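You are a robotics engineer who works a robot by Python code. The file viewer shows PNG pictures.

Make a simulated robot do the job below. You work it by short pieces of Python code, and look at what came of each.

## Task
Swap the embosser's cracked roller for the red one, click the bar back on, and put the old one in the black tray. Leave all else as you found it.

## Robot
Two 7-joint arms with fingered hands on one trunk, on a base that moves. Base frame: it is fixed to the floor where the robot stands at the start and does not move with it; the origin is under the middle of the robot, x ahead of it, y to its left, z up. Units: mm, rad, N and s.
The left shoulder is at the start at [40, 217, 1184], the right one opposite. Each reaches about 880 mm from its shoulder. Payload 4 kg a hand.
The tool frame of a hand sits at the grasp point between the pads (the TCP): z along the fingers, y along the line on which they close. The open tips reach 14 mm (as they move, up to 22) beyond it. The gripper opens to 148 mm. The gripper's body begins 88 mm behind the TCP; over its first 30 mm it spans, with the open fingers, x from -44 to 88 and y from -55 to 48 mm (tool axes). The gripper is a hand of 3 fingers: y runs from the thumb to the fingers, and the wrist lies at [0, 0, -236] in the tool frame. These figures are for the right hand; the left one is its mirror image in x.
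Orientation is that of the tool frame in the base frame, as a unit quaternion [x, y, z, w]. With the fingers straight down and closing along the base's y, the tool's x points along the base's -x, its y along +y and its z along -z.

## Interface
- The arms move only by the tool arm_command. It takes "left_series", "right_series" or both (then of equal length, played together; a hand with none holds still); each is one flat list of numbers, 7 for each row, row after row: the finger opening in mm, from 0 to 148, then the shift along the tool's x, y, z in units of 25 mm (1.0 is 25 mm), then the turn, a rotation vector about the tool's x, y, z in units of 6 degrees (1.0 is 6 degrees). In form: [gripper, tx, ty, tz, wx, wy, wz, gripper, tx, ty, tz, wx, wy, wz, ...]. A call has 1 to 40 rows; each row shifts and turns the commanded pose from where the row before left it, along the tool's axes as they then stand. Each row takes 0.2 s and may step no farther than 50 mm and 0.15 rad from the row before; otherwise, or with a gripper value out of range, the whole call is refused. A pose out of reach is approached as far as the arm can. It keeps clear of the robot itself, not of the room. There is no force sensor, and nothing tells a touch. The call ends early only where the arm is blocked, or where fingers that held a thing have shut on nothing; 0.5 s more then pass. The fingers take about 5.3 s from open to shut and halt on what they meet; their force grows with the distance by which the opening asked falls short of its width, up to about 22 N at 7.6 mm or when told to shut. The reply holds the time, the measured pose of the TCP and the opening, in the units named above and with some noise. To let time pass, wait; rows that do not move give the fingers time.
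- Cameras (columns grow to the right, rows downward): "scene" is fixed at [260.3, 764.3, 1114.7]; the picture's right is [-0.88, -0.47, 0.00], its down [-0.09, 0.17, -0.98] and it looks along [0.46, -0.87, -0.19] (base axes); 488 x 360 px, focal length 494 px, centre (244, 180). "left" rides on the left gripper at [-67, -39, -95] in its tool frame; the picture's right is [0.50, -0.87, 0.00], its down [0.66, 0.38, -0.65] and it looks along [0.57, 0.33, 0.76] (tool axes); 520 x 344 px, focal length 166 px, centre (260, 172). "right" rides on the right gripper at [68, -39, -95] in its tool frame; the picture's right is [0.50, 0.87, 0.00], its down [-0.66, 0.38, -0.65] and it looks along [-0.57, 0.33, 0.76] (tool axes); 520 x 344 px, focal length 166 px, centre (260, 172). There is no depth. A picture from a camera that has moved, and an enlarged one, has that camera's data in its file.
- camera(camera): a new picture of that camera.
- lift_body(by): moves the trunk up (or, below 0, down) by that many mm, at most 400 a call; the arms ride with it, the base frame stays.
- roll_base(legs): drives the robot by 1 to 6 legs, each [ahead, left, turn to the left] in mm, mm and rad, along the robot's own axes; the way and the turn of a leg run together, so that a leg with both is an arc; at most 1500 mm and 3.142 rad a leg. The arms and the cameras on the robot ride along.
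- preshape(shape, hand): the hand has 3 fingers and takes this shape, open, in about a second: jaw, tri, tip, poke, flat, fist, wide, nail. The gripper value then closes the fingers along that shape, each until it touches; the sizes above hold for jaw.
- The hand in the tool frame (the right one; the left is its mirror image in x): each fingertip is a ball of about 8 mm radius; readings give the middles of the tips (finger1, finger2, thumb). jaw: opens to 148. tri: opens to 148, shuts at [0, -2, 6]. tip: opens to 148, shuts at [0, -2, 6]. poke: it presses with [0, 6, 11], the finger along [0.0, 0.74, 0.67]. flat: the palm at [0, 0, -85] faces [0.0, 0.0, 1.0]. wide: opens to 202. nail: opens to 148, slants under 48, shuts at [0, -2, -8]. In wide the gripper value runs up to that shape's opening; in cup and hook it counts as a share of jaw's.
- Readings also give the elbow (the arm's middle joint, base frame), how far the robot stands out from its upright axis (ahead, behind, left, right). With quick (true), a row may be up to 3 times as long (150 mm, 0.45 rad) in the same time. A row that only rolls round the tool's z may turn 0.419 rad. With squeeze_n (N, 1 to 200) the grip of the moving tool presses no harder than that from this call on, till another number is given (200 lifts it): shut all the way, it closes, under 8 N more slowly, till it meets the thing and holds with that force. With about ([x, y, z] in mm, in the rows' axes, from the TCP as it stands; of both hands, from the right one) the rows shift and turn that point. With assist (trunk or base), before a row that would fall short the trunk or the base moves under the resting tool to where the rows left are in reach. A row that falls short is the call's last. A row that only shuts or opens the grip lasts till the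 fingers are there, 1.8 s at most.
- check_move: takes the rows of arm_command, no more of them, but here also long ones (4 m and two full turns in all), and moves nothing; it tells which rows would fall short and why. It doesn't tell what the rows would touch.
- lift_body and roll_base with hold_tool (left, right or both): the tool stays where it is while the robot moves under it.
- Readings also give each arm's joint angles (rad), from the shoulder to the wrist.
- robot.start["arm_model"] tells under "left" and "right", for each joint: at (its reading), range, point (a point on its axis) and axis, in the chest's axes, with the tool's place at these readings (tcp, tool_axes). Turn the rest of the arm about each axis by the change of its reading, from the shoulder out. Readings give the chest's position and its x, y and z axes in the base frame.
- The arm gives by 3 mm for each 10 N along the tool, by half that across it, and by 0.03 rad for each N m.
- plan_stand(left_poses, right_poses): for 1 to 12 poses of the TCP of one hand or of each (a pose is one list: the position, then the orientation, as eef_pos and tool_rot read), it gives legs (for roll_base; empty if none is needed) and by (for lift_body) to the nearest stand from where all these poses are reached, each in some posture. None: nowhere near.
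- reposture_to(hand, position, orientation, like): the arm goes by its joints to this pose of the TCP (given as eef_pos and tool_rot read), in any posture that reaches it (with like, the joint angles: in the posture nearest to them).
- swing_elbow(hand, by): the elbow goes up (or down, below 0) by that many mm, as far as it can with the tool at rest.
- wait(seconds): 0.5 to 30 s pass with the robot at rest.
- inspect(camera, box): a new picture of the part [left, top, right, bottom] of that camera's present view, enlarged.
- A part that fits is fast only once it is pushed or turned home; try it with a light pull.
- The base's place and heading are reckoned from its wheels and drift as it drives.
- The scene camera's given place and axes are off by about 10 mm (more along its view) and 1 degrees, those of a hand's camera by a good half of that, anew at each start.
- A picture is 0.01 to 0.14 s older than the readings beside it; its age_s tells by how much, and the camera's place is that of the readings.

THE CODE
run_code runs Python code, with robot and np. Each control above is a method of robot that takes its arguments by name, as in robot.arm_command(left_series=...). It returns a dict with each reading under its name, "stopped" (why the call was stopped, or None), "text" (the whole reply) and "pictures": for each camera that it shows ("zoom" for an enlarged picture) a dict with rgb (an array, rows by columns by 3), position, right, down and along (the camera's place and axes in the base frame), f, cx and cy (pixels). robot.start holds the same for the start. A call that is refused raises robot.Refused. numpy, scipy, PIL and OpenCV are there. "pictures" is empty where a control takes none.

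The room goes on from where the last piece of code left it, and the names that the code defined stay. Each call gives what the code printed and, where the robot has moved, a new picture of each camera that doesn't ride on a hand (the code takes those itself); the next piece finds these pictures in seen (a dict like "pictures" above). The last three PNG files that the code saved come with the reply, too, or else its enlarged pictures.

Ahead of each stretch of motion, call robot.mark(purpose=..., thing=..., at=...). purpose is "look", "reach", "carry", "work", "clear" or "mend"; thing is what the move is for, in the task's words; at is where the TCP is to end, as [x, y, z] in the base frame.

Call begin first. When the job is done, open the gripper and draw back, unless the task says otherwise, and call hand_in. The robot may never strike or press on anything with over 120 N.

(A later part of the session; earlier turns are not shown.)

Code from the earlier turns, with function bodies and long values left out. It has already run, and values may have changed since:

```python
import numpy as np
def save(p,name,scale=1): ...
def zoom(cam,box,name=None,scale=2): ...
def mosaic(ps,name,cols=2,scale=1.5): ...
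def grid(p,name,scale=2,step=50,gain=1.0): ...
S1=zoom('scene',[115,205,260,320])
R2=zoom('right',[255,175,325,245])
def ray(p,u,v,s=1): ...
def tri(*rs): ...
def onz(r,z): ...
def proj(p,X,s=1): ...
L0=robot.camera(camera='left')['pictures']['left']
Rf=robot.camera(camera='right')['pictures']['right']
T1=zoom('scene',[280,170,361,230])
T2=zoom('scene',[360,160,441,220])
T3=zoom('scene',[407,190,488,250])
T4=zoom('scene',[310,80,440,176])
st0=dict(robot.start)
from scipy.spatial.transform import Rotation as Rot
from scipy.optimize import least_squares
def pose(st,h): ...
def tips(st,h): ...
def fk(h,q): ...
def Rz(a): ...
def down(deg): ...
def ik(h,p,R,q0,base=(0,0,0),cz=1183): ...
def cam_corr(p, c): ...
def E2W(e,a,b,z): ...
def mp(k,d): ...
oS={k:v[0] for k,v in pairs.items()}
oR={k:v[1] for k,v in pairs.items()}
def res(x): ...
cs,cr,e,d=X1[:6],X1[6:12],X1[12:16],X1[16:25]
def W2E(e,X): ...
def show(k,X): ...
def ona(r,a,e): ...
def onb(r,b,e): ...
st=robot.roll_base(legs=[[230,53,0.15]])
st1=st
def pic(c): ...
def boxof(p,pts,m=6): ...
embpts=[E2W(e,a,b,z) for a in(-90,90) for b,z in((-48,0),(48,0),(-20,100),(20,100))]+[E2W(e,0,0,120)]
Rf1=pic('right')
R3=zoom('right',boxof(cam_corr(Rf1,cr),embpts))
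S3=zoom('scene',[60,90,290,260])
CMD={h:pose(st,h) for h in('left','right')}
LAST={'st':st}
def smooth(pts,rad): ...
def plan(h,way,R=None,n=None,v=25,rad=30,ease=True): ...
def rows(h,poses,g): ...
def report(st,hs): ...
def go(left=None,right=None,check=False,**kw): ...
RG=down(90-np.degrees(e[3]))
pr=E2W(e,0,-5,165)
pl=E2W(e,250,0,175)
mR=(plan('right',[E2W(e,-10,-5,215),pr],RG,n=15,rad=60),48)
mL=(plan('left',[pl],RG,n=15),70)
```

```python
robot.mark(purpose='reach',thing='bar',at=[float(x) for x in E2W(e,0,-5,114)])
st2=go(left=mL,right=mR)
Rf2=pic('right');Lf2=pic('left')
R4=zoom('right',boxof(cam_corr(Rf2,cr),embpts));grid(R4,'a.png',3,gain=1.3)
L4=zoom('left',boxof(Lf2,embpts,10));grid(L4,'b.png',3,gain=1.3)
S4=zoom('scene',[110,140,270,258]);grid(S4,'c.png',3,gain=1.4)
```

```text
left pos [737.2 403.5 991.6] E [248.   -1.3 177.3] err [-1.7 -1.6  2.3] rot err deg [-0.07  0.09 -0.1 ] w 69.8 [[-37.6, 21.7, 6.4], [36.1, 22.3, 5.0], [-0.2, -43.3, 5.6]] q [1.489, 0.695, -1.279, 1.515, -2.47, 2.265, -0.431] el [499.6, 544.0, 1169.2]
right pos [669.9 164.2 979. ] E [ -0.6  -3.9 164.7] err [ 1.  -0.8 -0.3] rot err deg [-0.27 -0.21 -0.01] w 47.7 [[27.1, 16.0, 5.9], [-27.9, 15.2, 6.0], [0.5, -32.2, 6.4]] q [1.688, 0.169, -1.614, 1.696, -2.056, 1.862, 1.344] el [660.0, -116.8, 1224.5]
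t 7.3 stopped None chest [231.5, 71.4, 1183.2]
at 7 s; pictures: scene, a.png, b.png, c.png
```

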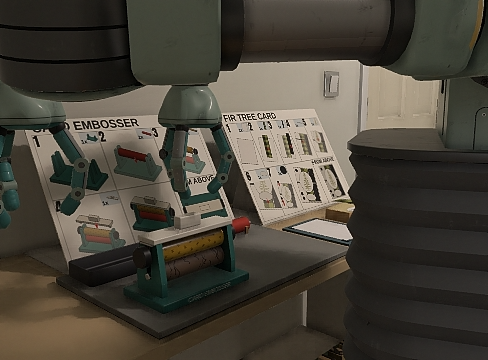

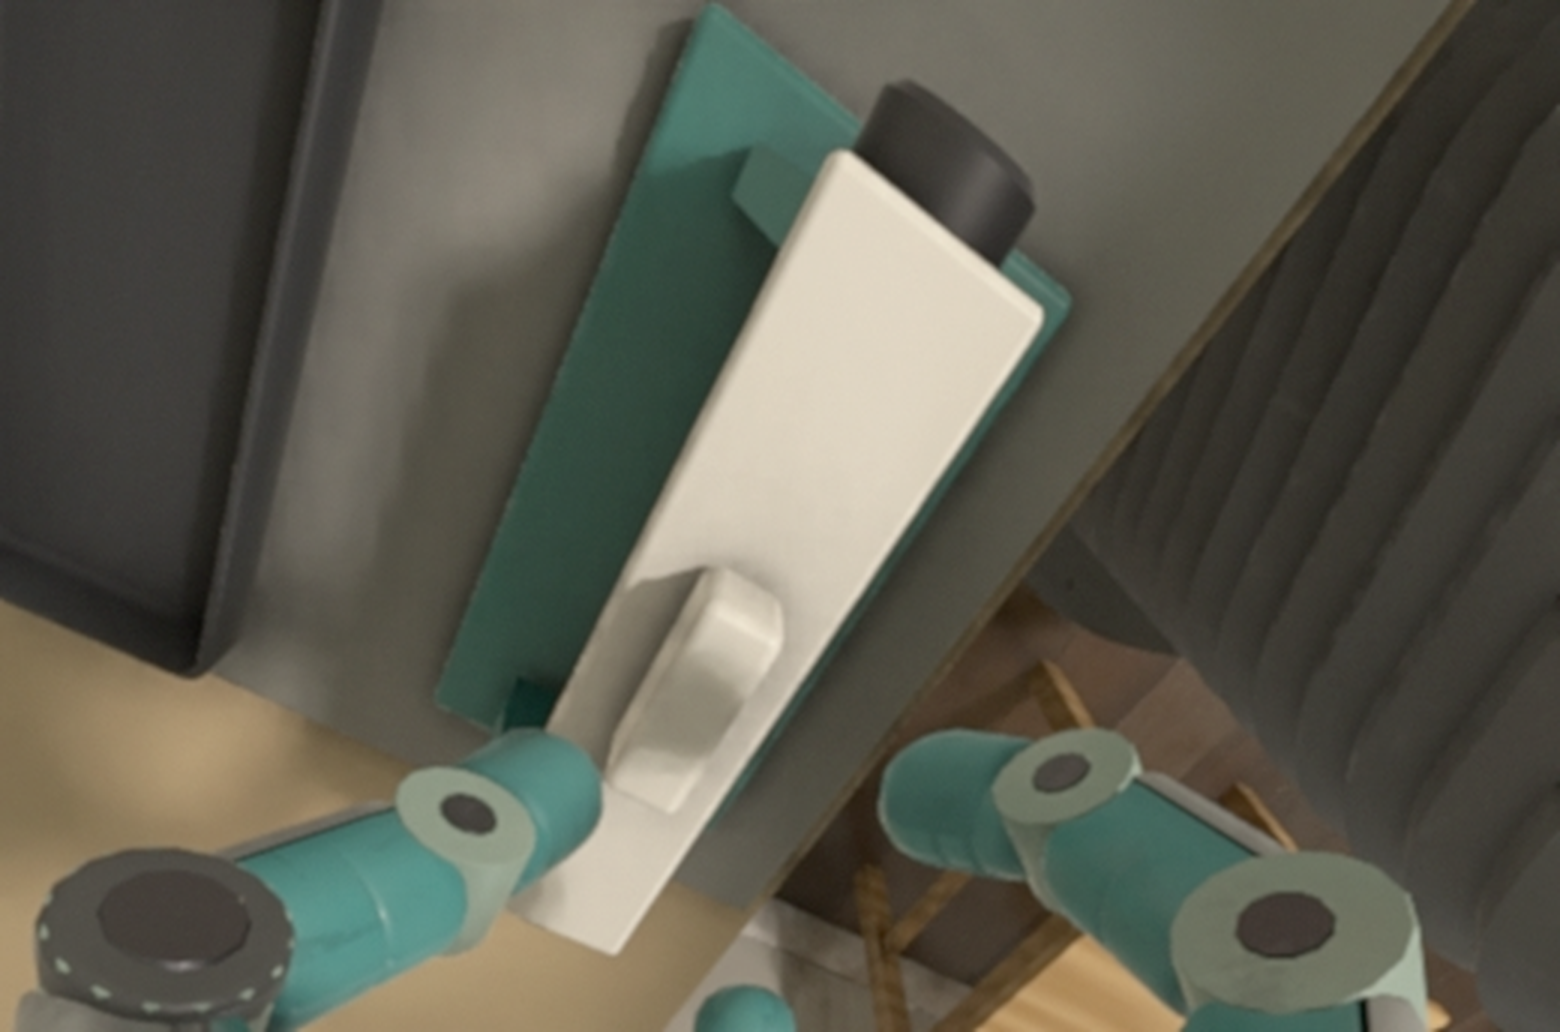

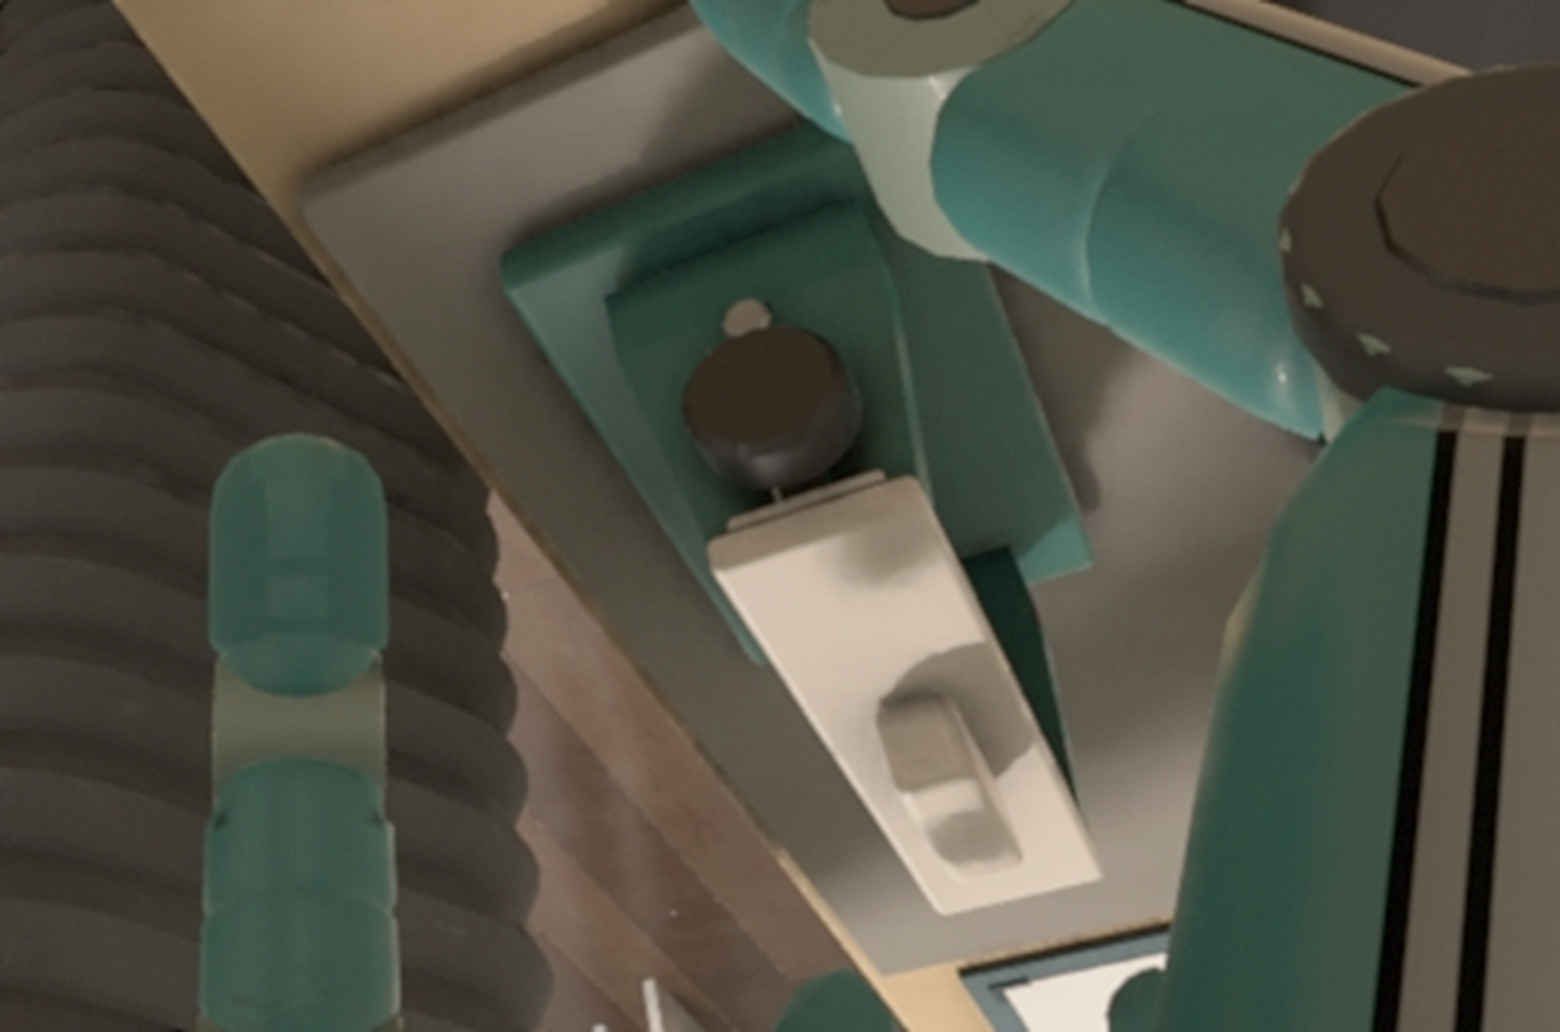

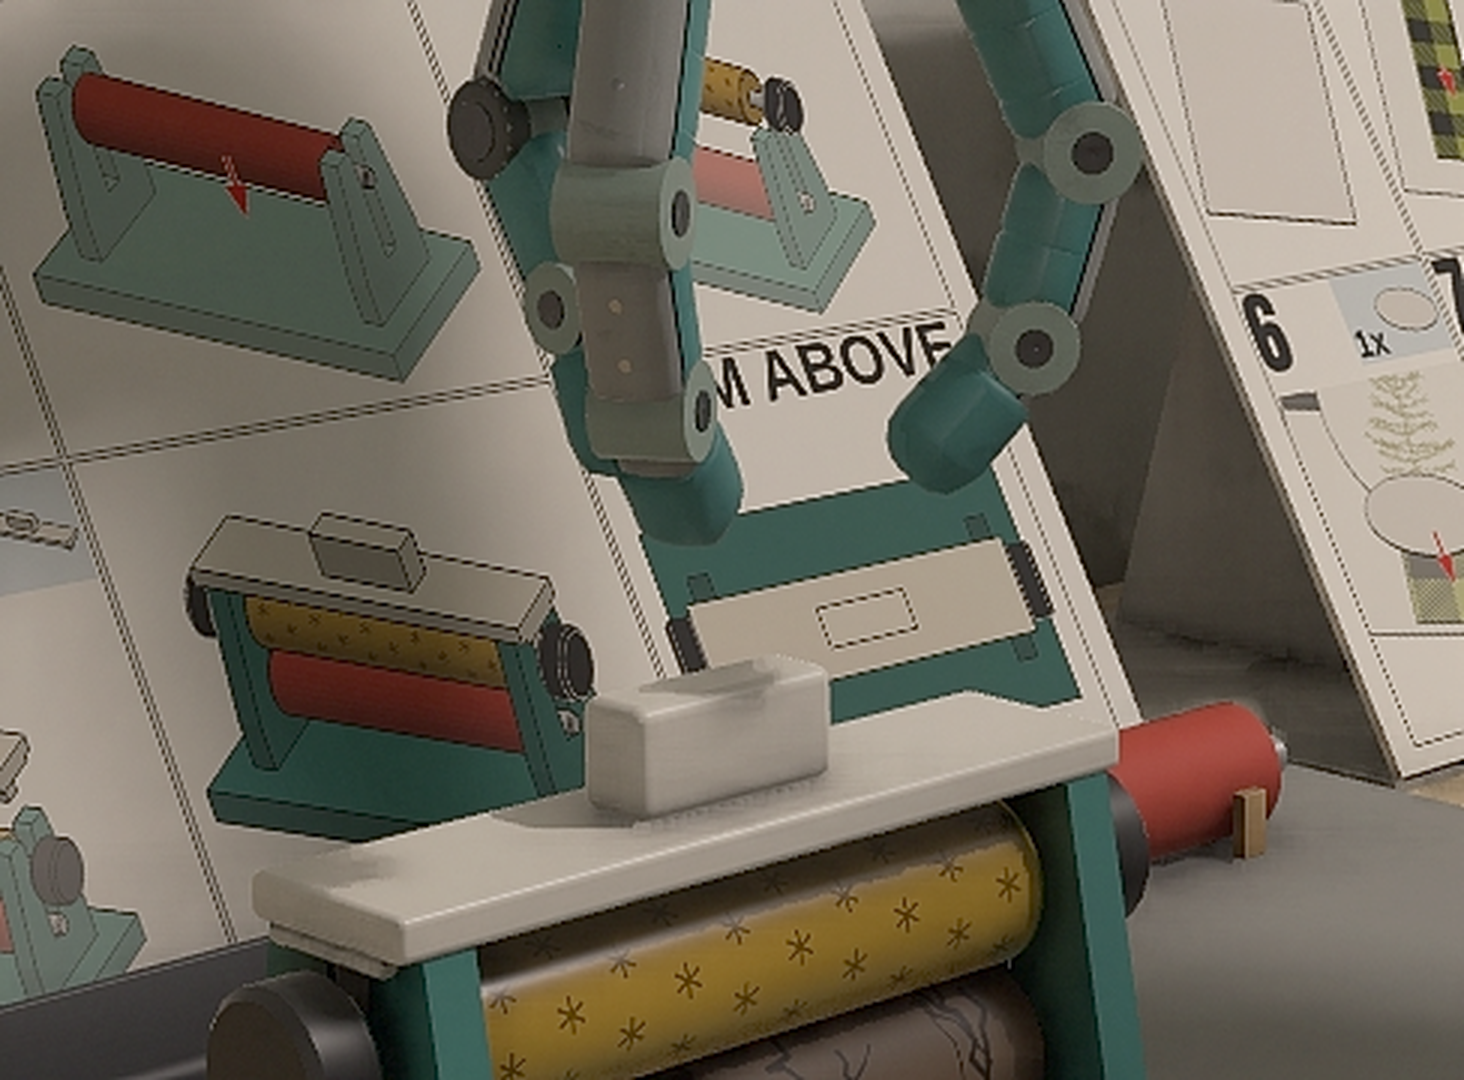

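```python
# views: (cam, pic, scale, epoch(0 before roll), pose-group, obs, sigma)
VIEWS=[('s',S1,3,1,None,oS,4),('r',R2,3,0,'r0',oR,3),
('r',R3,3,1,'r1',dict(barFR=(764,335),barBR=(580,462),barFL=(1083,888),barBL=(932,961),baseFR=(798,86),baseBR=(438,362),baseFL=(1089,662),baseBL=(782,827),hFR=(868,670),hBR=(808,698),hFL=(958,803),hBL=(900,837)),3),
('r',R4,3,1,'r2',dict(barBR=(840,147),barFR=(1047,313),barFL=(614,956),barBL=(507,907),baseBR=(712,2),baseFR=(1073,299),baseBL=(435,705),hBR=(720,598),hFR=(783,636),hFL=(672,815),hBL=(612,785)),3),
('l',L4,3,1,'l2',dict(barFL=(714,571),barBL=(926,503),barFR=(942,916),barBR=(1103,877),baseFL=(503,288),baseBR=(1094,565),baseFR=(751,663),hFL=(902,795),hBL=(975,777),hFR=(957,880),hBR=(1023,864)),3)]
GR={'r0':(st0,'right',0),'l0':(st0,'left',0),'r1':(st1,'right',1),'l1':(st1,'left',1),'r2':(st2,'right',1),'l2':(st2,'left',1)}
STIPS=[(T1,1.5,'l0',0,(220,392),8),(T2,1.5,'l0',2,(368,332),8),(T3,1.5,'l0',1,(472,365),10),(T4,1.5,'r0',0,(600,322),4),(T4,1.5,'r0',1,(120,293),4),(T4,1.5,'r0',2,(438,281),4),
(S3,3,'l1',0,(155,840),6),(S3,3,'l1',1,(1065,930),6),(S3,3,'l1',2,(935,703),6),(S3,3,'r1',1,(733,277),4),(S3,3,'r1',0,(1250,290),4),(S3,3,'r1',2,(1144,248),4),
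(S4,3,'r2',1,(688,490),5),(S4,3,'r2',0,(942,440),5)]
HTIPS=[('r',R4,3,'r2',2,(540,790),7),('r',R4,3,'r2',0,(945,797),7),('r',R4,3,'r2',1,(745,1033),7),('r',Rf,2,'r0',2,(290,243),4),('r',Rf,2,'r0',0,(748,241),4),('r',Rf,2,'r0',1,(518,450),2),
('l',L0,2,'l0',0,(265,232),4),('l',L0,2,'l0',2,(762,226),4),('l',L0,2,'l0',1,(519,452),2),('l',L4,3,'l2',1,(299,520),10)]
EXTRA={}
def mp2(k,d): return EXTRA[k](d) if k in EXTRA else mp(k,d)
def bundle(d0):
    gk=list(GR);nd=len(d0)
    def unpack(x): return dict(s=x[:6],r=x[6:12],l=x[12:18]),x[18:22],x[22:25],x[25:25+nd],{g:x[25+nd+6*i:31+nd+6*i] for i,g in enumerate(gk)}
    def gT(g,G,bo):
        st,h,ep=GR[g];p,_=pose(st,h);R=Rot.from_rotvec(G[g][3:]).as_matrix();t=p+G[g][:3]-R@p
        if ep==0: B=Rz(bo[2]);R=B@R;t=B@t+[bo[0],bo[1],0]
        return R,t
    def f(x):
        C,e,bo,d,G=unpack(x);o=[]
        for c,p,s,ep,g,ob,sg in VIEWS:
            q=cam_corr(p,C[c])
            if g:
                R,t=gT(g,G,bo);q['position']=R@q['position']+t
                for k in('right','down','along'):q[k]=R@q[k]
            for k,v in ob.items(): o+=list((proj(q,E2W(e,*mp2(k,d)),s)-v)/sg)
        for p,s,g,i,v,sg in STIPS:
            R,t=gT(g,G,bo);o+=list((proj(cam_corr(p,C['s']),R@tips(*GR[g][:2])[i]+t,s)-v)/sg)
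        for c,p,s,g,i,v,sg in HTIPS: o+=list((proj(cam_corr(p,C[c]),tips(*GR[g][:2])[i],s)-v)/sg)
        o+=list(C['s']/[7,7,14,.015,.015,.015])
        for c in'rl':o+=list(C[c]/[4,4,7,.008,.008,.008])
        o+=list(bo/[4,4,.006])
        for g in gk:o+=list(G[g]/[.6,.6,.6,.002,.002,.002])
        o+=list((d-d0)/20)
        return np.array(o)
    x0=np.r_[cs,cr,np.zeros(6),e,0,0,0,d0,np.zeros(6*len(gk))]
    s=least_squares(f,x0,x_scale='jac',loss='soft_l1',f_scale=1.5)
    sd=np.sqrt(np.diag(np.linalg.inv(s.jac.T@s.jac)))
    return unpack(s.x),unpack(sd),s
np.set_printoptions(precision=3,suppress=True)
(C,e2,bo,d2,G),sd,s=bundle(np.array(d))
print(C,e2,bo,d2,G,sep='\n');print(sd[0],sd[1]);print(s.cost,len(s.fun));print(s.fun.round(1))
```

```text
{'s': array([ -7.847,  -1.992, -16.152,   0.01 ,   0.011,   0.002]), 'r': array([-1.59 , -4.36 , -5.327,  0.   ,  0.003, -0.001]), 'l': array([-0.438, -1.862,  4.104, -0.003,  0.007,  0.002])}
[680.644 160.319 812.501   0.263]
[ 4.228 -2.043  0.002]
[ 88.687  48.746  12.023  80.011  19.33   98.198  21.067   6.662 117.737]
{'r0': array([-0.035, -0.05 , -0.43 , -0.   , -0.   ,  0.001]), 'l0': array([ 0.113,  0.006,  0.228, -0.   ,  0.   , -0.   ]), 'r1': array([ 0.265,  0.444,  0.241, -0.   ,  0.   , -0.001]), 'l1': array([ 0.074,  0.125, -0.12 , -0.   ,  0.   , -0.   ]), 'r2': array([-0.222, -0.221, -0.348,  0.   , -0.001,  0.   ]), 'l2': array([-0.229, -0.321,  0.393, -0.   , -0.   ,  0.   ])}
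{'s': array([1.671, 1.458, 2.188, 0.002, 0.002, 0.002]), 'r': array([0.646, 0.608, 0.778, 0.002, 0.003, 0.003]), 'l': array([0.906, 1.063, 1.108, 0.004, 0.004, 0.004])} [0.546 0.584 0.883 0.003]
70.0551617279591 232
[ -0.1  -0.7   0.2   0.3   0.2  -0.2   0.5   0.6  -0.4  -0.3  -0.3  -0.4
  -0.3  -0.5  -1.1   0.4  -0.2   0.6   0.6   1.4   0.2   0.9   1.    0.1
   0.2  -0.3   0.6   0.1  -0.3  -0.2  -0.5  -1.4   0.6  -0.1   0.2   0.8
   0.1  -1.2  -0.5  -0.9   0.8   0.5  -0.3   1.   -0.4  -0.5   0.3  -0.3
  -0.3   1.9   0.3   0.6   0.2   0.5   0.3   0.8   0.1  -0.2   0.2  -1.2
  -1.1  -0.8  -0.1   0.5  -0.4  -0.5   0.7  -1.3  -0.2   1.1   0.1   1.4
  -0.4  -0.    0.8  -0.2   0.2  -0.6   1.   -0.  -11.6  -3.   -1.2   0.5
  -0.5   0.5   0.8  -0.2  -1.3   0.6   0.3   0.7   0.1  -0.2  -0.3   0.2
   0.7   0.8  -0.5   0.9  -0.5  -0.5   0.1  -0.3   0.1  -0.3  -0.2  -1.3
   1.7   0.    0.4  -0.3  -0.9  -0.3   0.3   0.7  -0.2   0.8   0.7  -1.1
  -0.6   1.2   0.1   0.8   0.9  -2.    0.3   0.7   0.1  -0.2   0.4  -0.8
   0.3   0.1  -0.5   0.4   0.7  -1.   -0.4  -1.    0.5   0.6  -1.8  -0.3
  -2.   -0.3   0.9   0.8  -0.5   1.1  -0.7  -0.4   2.8  -2.2  -0.4  -1.
   1.3  -0.6   0.9  -3.6  -1.1  -1.7  -0.3  -0.7   0.2   1.9  -1.1  -0.3
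  -1.2   0.6   0.8   0.2  -0.4  -1.1  -0.8   0.1   0.4  -0.1  -0.1  -0.5
   0.6  -0.4   0.9   0.2   1.1  -0.5   0.4  -0.1  -0.1  -0.7  -0.   -0.2
   0.5   0.2   0.    0.4  -0.2   0.2  -0.    0.4   0.7   0.4  -0.    0.2
  -0.4   0.1   0.2  -0.2  -0.1   0.1  -0.1  -0.4  -0.4  -0.6   0.2  -0.3
   0.   -0.4  -0.5   0.7  -0.1  -0.1   0.2   0.    0.   -0.    0.    0.
  -0.    0.   -0.   -0. ]
at 7 s; pictures: none, as the robot has not moved
```

```python
del VIEWS[3][5]['barBL']
(C,e,bo,d,G),sd,s=bundle(np.array(d));cs,cr,cl=C['s'],C['r'],C['l'];print(e,d)
RG=down(90-np.degrees(e[3]))
pg=E2W(e,0,-6,115.5)
robot.mark(purpose='reach',thing='bar',at=[float(x) for x in pg])
st=go(right=(plan('right',[E2W(e,0,-6,140),pg],RG,n=6),48))
S5=zoom('scene',[140,170,240,244]);grid(S5,'a.png',2,gain=1.4)
R5=zoom('right',[190,120,330,240]);grid(R5,'b.png',2,gain=1.2)
```

```text
[680.66  160.321 812.502   0.263] [ 88.677  48.725  12.027  79.975  19.398  98.17   21.06    6.663 117.753]
right pos [675.  160.1 928.6] E [ -1.7  -5.4 116.1] err [ 0.1 -1.8  0.6] rot err deg [-0.18 -0.14 -0.02] w 47.7 [[27.1, 16.0, 5.9], [-27.9, 15.2, 6.0], [0.5, -32.2, 6.4]] q [1.599, 0.175, -1.663, 1.686, -2.117, 1.791, 1.363] el [666.0, -117.0, 1191.1]
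t 9.0 stopped None chest [231.6, 71.4, 1183.2]
at 9 s; pictures: scene, a.png, b.png
```

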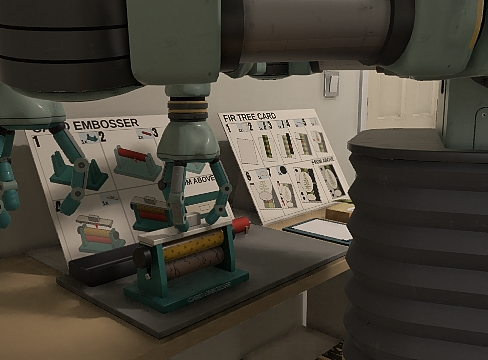

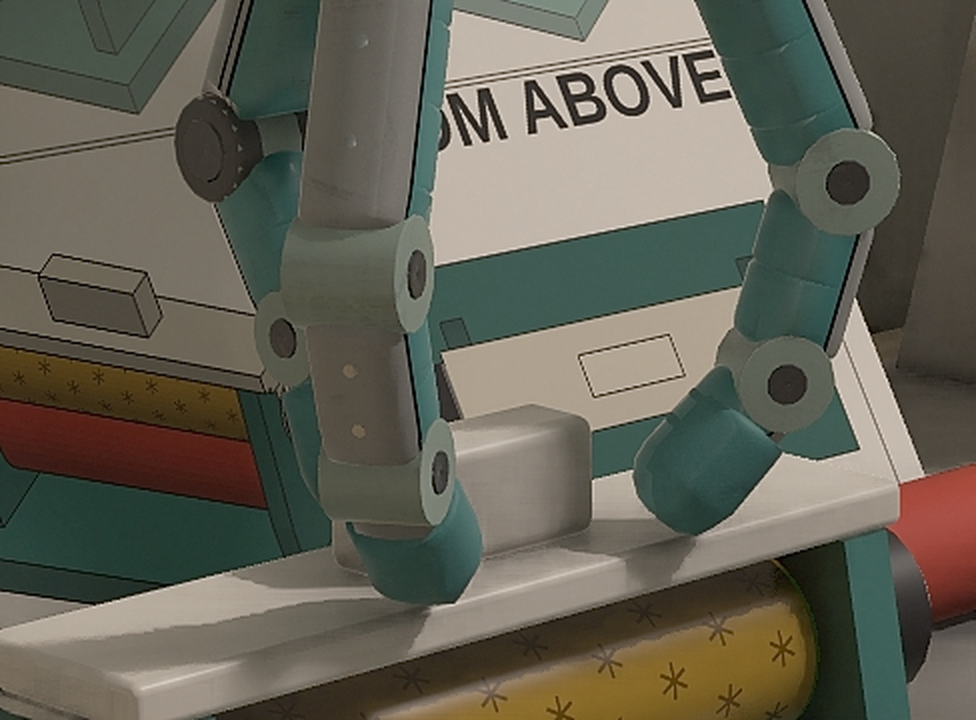

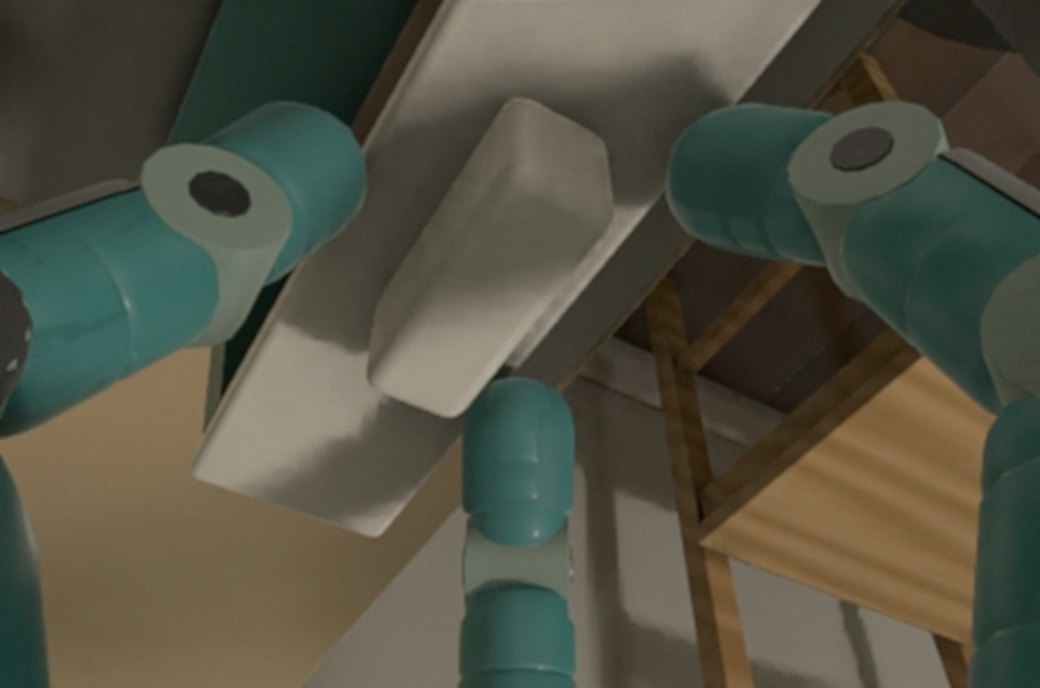

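```python
U=E2W(e,1,0,0)-e[:3];N=E2W(e,0,1,0)-e[:3];Z=np.array([0,0,1.])
def rel(h,a=0,b=0,z=0): return CMD[h][0]+a*U+b*N+z*Z
Sref=zoom('scene',[115,205,260,320])
p=rel('right',1.3,-0.3,0)
st=go(right=([(p,RG),(p,RG)],[40,14]))
S5=zoom('scene',[115,205,260,320]);grid(S5,'a.png',2,gain=1.4)
R5=zoom('right',[190,120,330,240]);grid(R5,'b.png',2,gain=1.2)
```

```text
right pos [674.  162.6 927.4] E [  0.5  -7.  114.9] err [-0.9 -0.6 -0.6] rot err deg [-0.27 -0.21 -0.02] w 22.1 [[7.0, 7.6, 1.1], [-7.1, 8.4, 1.2], [-0.1, -18.6, 5.3]] q [1.597, 0.169, -1.663, 1.686, -2.119, 1.791, 1.368] el [663.6, -116.6, 1191.3]
t 11.2 stopped None chest [233.9, 71.1, 1182.7]
at 11 s; pictures: scene, a.png, b.png
```

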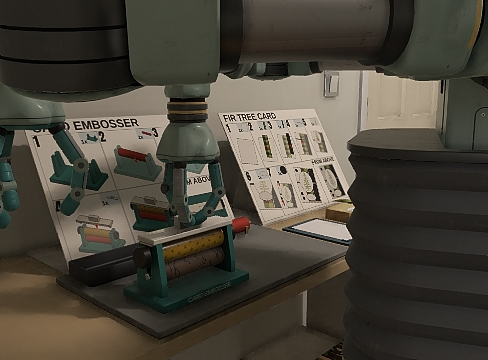

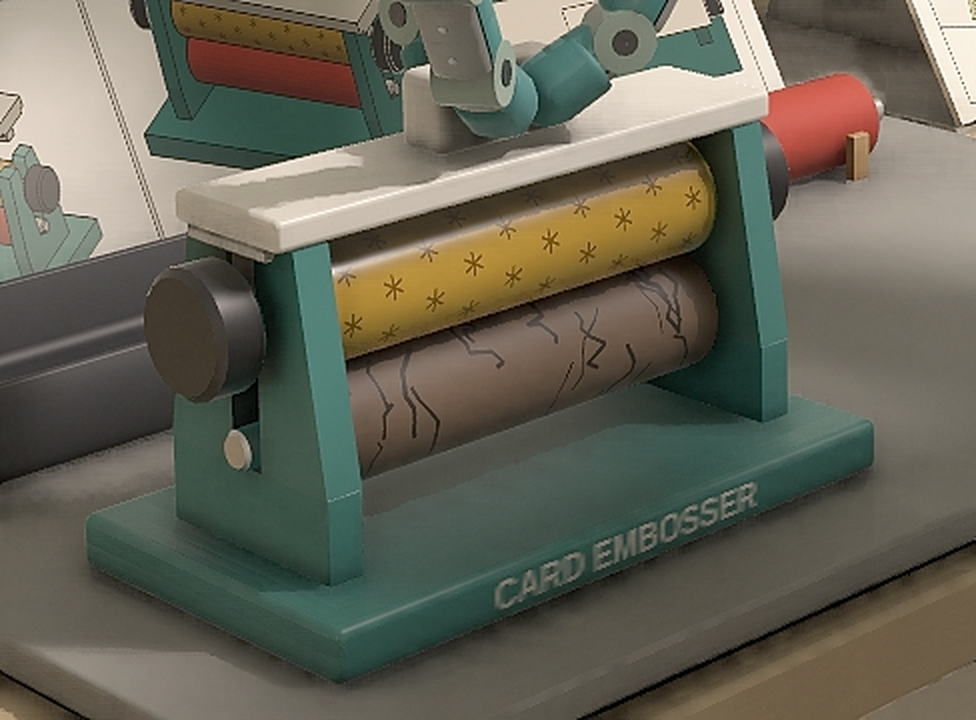

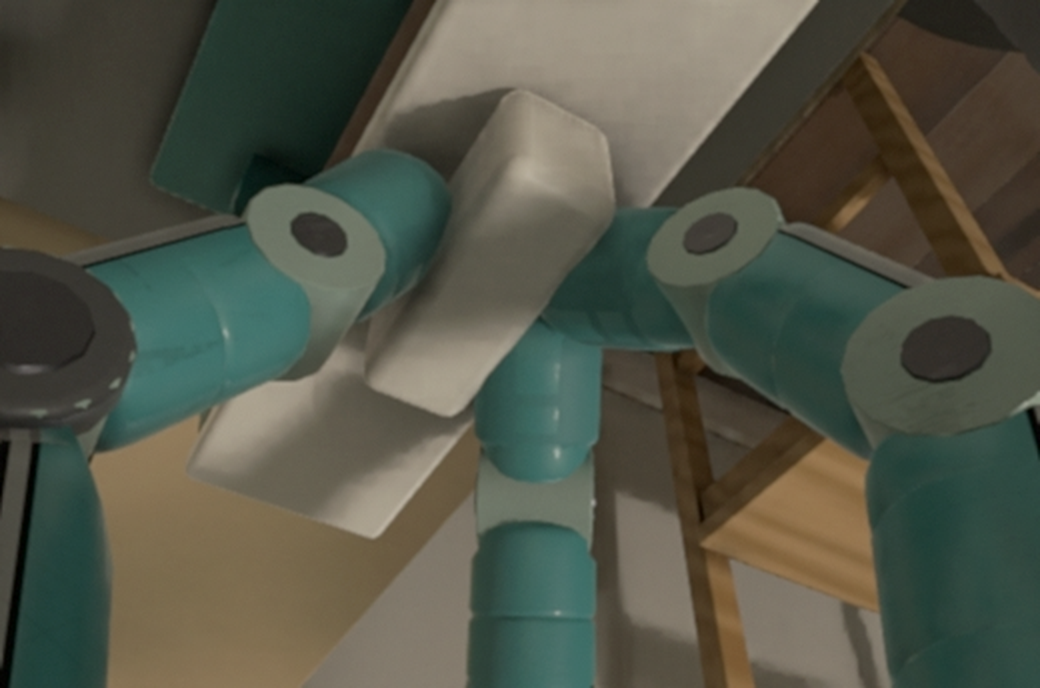

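```python
stBar=st;barGrip=CMD['right'];Rbar0=pic('right');Rbar0z=zoom('right',[150,0,400,230])
p=rel('right',0,0,9)
robot.mark(purpose='work',thing='bar',at=[float(x) for x in p])
st=go(right=(plan('right',[p],n=4),14))
S6=zoom('scene',[115,205,260,320]);grid(S6,'a.png',2,gain=1.4)
R6=zoom('right',[190,120,330,240]);grid(R6,'b.png',2,gain=1.2)
```

```text
right pos [675.6 163.1 936.4] E [  1.4  -5.6 123.9] err [ 0.7 -0.1 -0.6] rot err deg [-0.18 -0.14 -0.02] w 23.8 [[7.0, 6.4, 1.1], [-7.3, 5.9, 1.2], [0.4, -19.3, 5.3]] q [1.616, 0.169, -1.655, 1.684, -2.105, 1.803, 1.36] el [661.0, -115.5, 1197.6]
t 13.0 stopped None chest [232.7, 72.5, 1184.8]
at 13 s; pictures: scene, a.png, b.png
```

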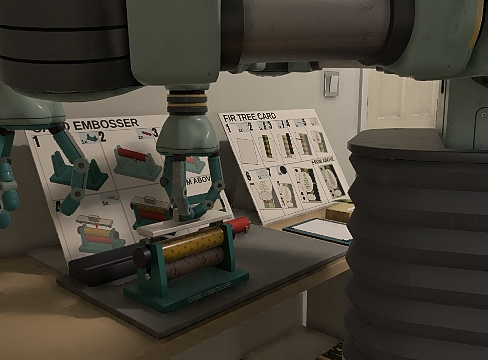

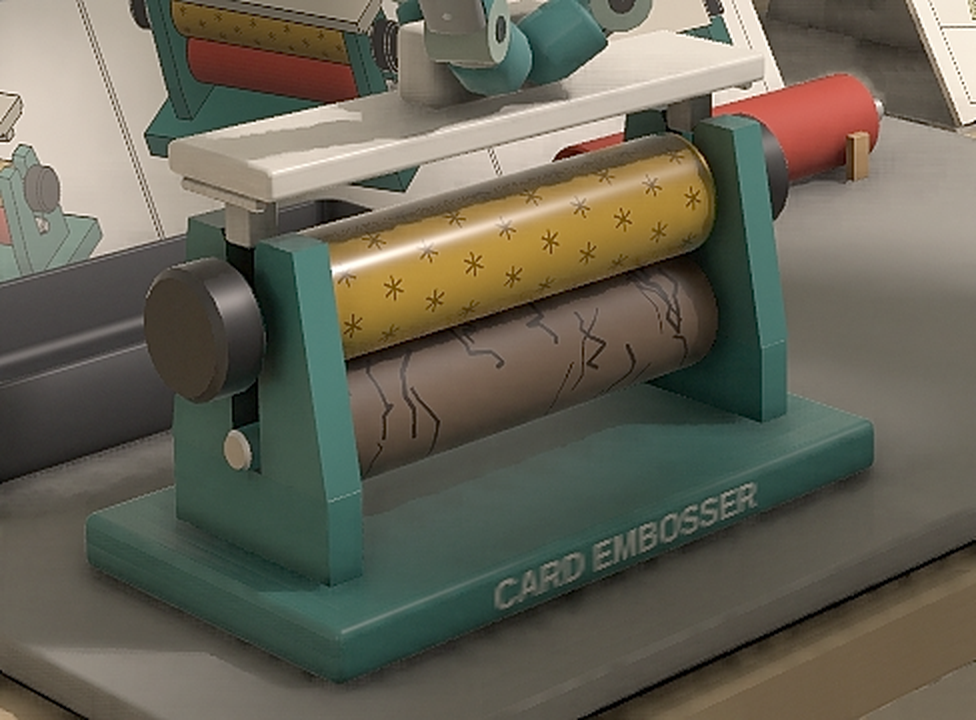

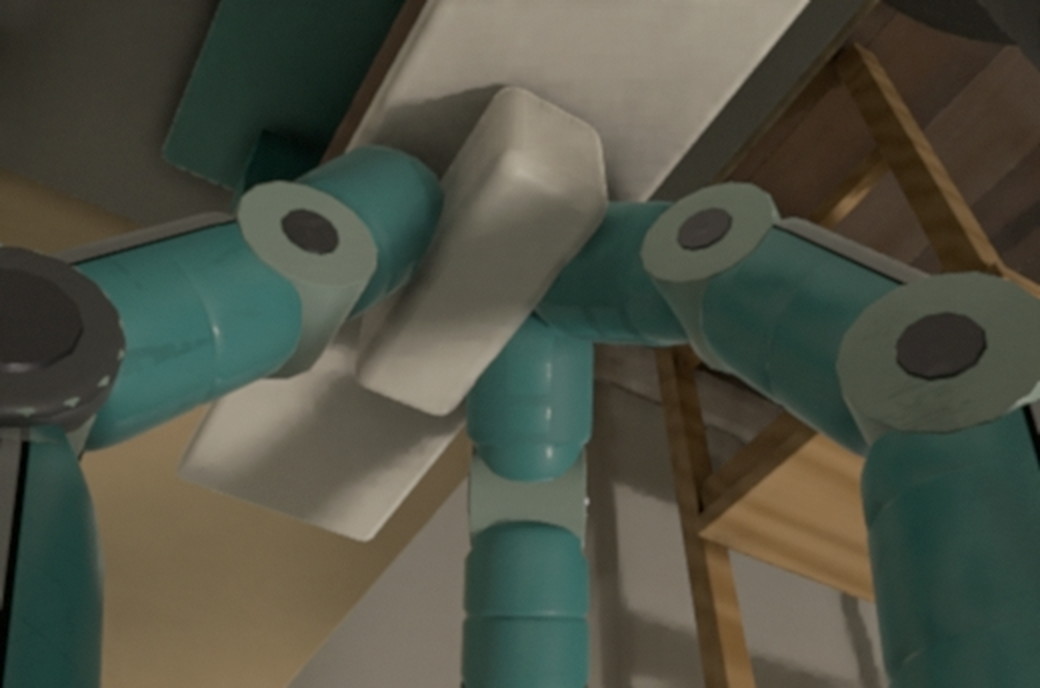

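```python
S7=zoom('scene',[125,215,185,259]);grid(S7,'a.png',2,gain=1.6)
S8=zoom('scene',[190,200,250,244]);grid(S8,'b.png',2,gain=1.6)
s6=cam_corr(S6,cs)
for k,a in dict(tb=(226,240),tf=(248,247),barF=(272,178),barFb=(272,203),barB=(169,145),upF=(291,252),upB=(188,220),slotF=(260,472),slotB=(232,425),lipF=(262,213)).items(): show(k,ona(ray(s6,*a,2),80 if k[:3] in('bar','lip') else 75.3,e))
for k,a in dict(upLo=(494,878),upLi=(543,863),upRi=(1143,633),upRo=(1181,621),upLback=(266,778)).items(): show(k,onz(ray(cam_corr(S1,cs),*a,3),e[2]+12.))
L6=zoom('left',boxof(cam_corr(pic('left'),cl),[E2W(e,80,b,z) for b in(-30,30) for z in(60,125)],4));grid(L6,'c.png',2,gain=1.4)
```

```text
tb [707.2 231.2 900.4] [75.3  7.1 87.9]
tf [699.  233.4 900.5] [75.3 -1.3 88. ]
barF [684.5 242.1 921.3] [ 80.  -17.6 108.8]
barFb [684.8 242.1 915.4] [ 80.  -17.3 102.9]
barB [722.3 231.9 921.6] [ 80.   21.6 109.1]
upF [683.4 237.6 902.8] [ 75.3 -17.5  90.3]
upB [721.4 227.3 902.2] [75.3 21.9 89.7]
slotF [697.6 233.8 846. ] [75.3 -2.8 33.5]
slotB [707.5 231.1 854.9] [75.3  7.5 42.4]
lipF [688.5 241.1 912.3] [ 80.  -13.4  99.8]
upLo [674.4 239.1 824.5] [ 74.4 -26.5  12. ]
upLi [671.1 231.  824.5] [ 65.7 -27.7  12. ]
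upRi [636.  101.9 824.5] [-68.  -27.9  12. ]
upRo [632.9  93.7 824.5] [-76.8 -28.8  12. ]
upLback [731.  224.1 824.5] [74.7 31.9 12. ]
at 13 s; pictures: a.png, b.png, c.png
```

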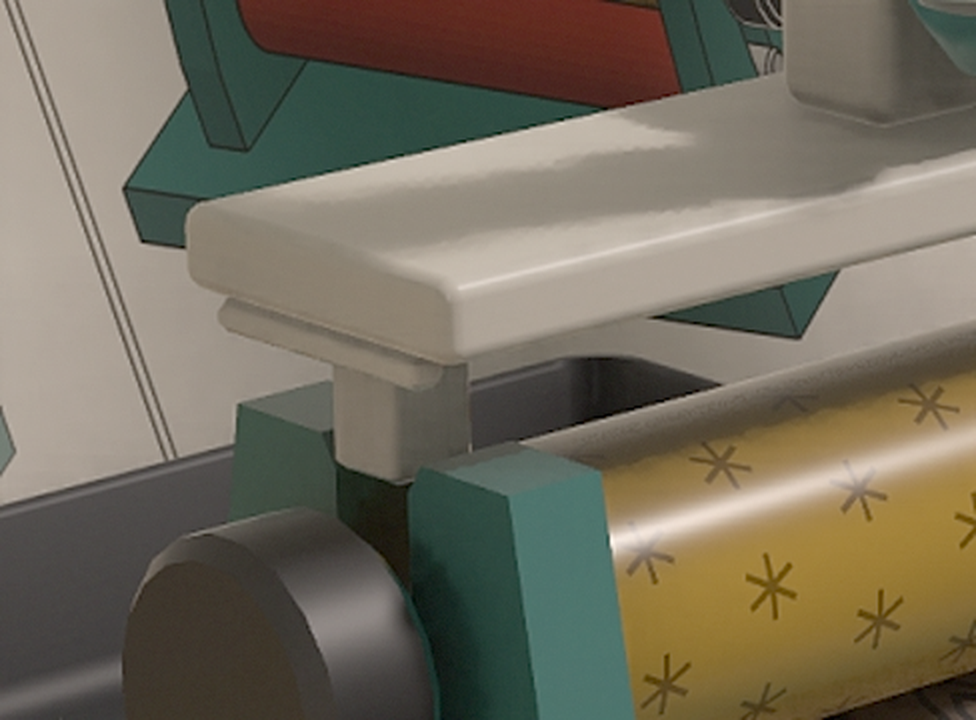

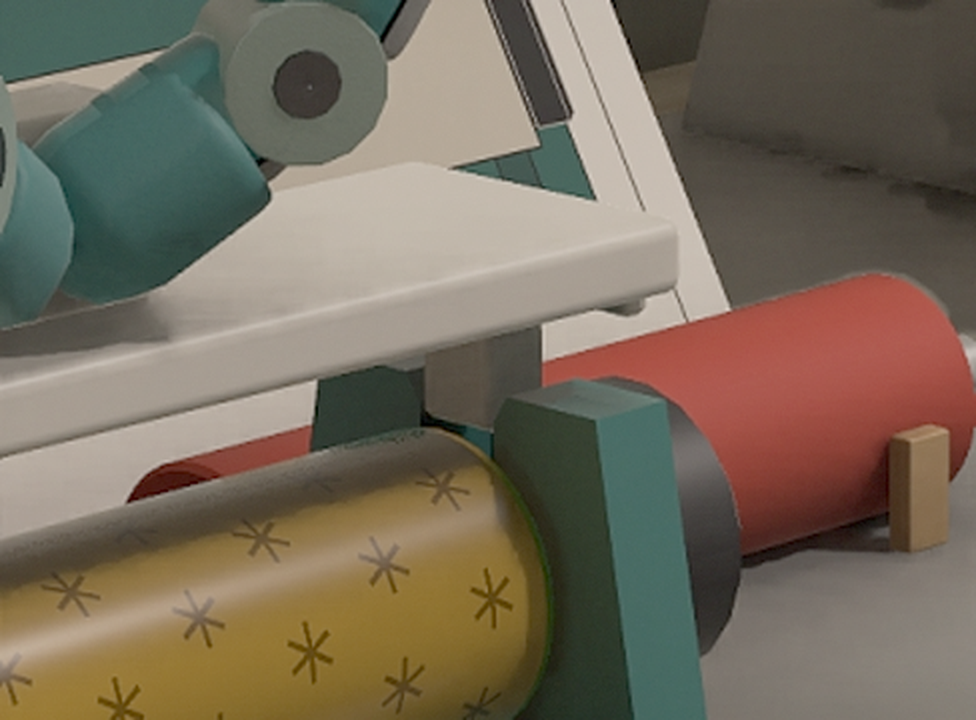

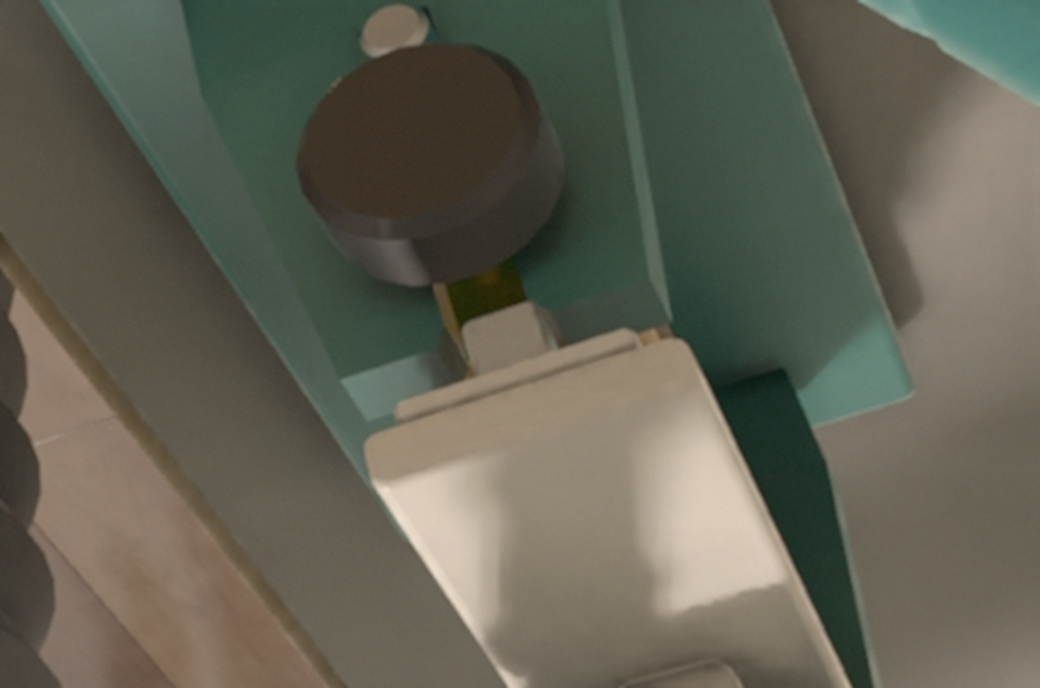

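```python
pb=E2W(e,-208,-6,42)
robot.mark(purpose='carry',thing='bar',at=[float(x) for x in E2W(e,-208,-6,37)])
pr_=plan('right',[rel('right',0,0,42),E2W(e,-208,-6,160),pb],n=17,rad=28)
pl_=plan('left',[E2W(e,20,-7,175),E2W(e,0,-7,130)],RG,n=14,rad=40);pl_=[CMD['left']]*3+pl_
print([round(np.linalg.norm((a[0]-b[0])[:2])) for a,b in zip(pr_,pl_)]);print([W2E(e,a[0]).round().tolist() for a in pr_])
st3=go(right=(pr_,14),left=(pl_,70))
S9=zoom('scene',[225,200,345,288]);grid(S9,'a.png',3,gain=1.5)
Lf3=pic('left');L7=zoom('left',boxof(cam_corr(Lf3,cl),embpts,4));grid(L7,'b.png',3,gain=1.3)
Rf3=pic('right');grid(Rf3,'c.png',2,gain=1.2)
```

```text
[250, 251, 260, 270, 279, 285, 290, 294, 296, 297, 294, 273, 250, 231, 219, 212, 208]
[[1.0, -6.0, 134.0], [0.0, -6.0, 147.0], [-9.0, -6.0, 161.0], [-28.0, -6.0, 166.0], [-51.0, -6.0, 165.0], [-75.0, -6.0, 164.0], [-101.0, -6.0, 163.0], [-128.0, -6.0, 162.0], [-155.0, -6.0, 162.0], [-182.0, -6.0, 161.0], [-204.0, -6.0, 149.0], [-208.0, -6.0, 125.0], [-208.0, -6.0, 102.0], [-208.0, -6.0, 82.0], [-208.0, -6.0, 65.0], [-208.0, -6.0, 51.0], [-208.0, -6.0, 42.0]]
left pos [670.6 162.3 943.9] E [ -0.7 -10.2 131.4] err [-3.3  0.2  1.4] rot err deg [-0.07  0.09 -0.11] w 69.8 [[-37.6, 21.7, 6.4], [36.1, 22.3, 5.0], [-0.2, -43.3, 5.6]] q [1.395, 0.295, -1.344, 1.806, -2.491, 2.224, 0.271] el [571.7, 416.2, 1128.4]
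right pos [621.4 -40.  855.8] E [-208.8   -5.    43.3] err [ 0.7 -1.1  1.3] rot err deg [-0.18 -0.14 -0.02] w 23.9 [[7.5, 6.9, 2.7], [-7.8, 5.5, 1.7], [0.1, -19.4, 4.9]] q [1.456, 0.726, -1.768, 2.232, -2.33, 1.696, 1.429] el [618.3, -316.1, 1145.0]
t 17.8 stopped None chest [231.5, 71.3, 1183.6]
at 18 s; pictures: scene, a.png, b.png, c.png
```

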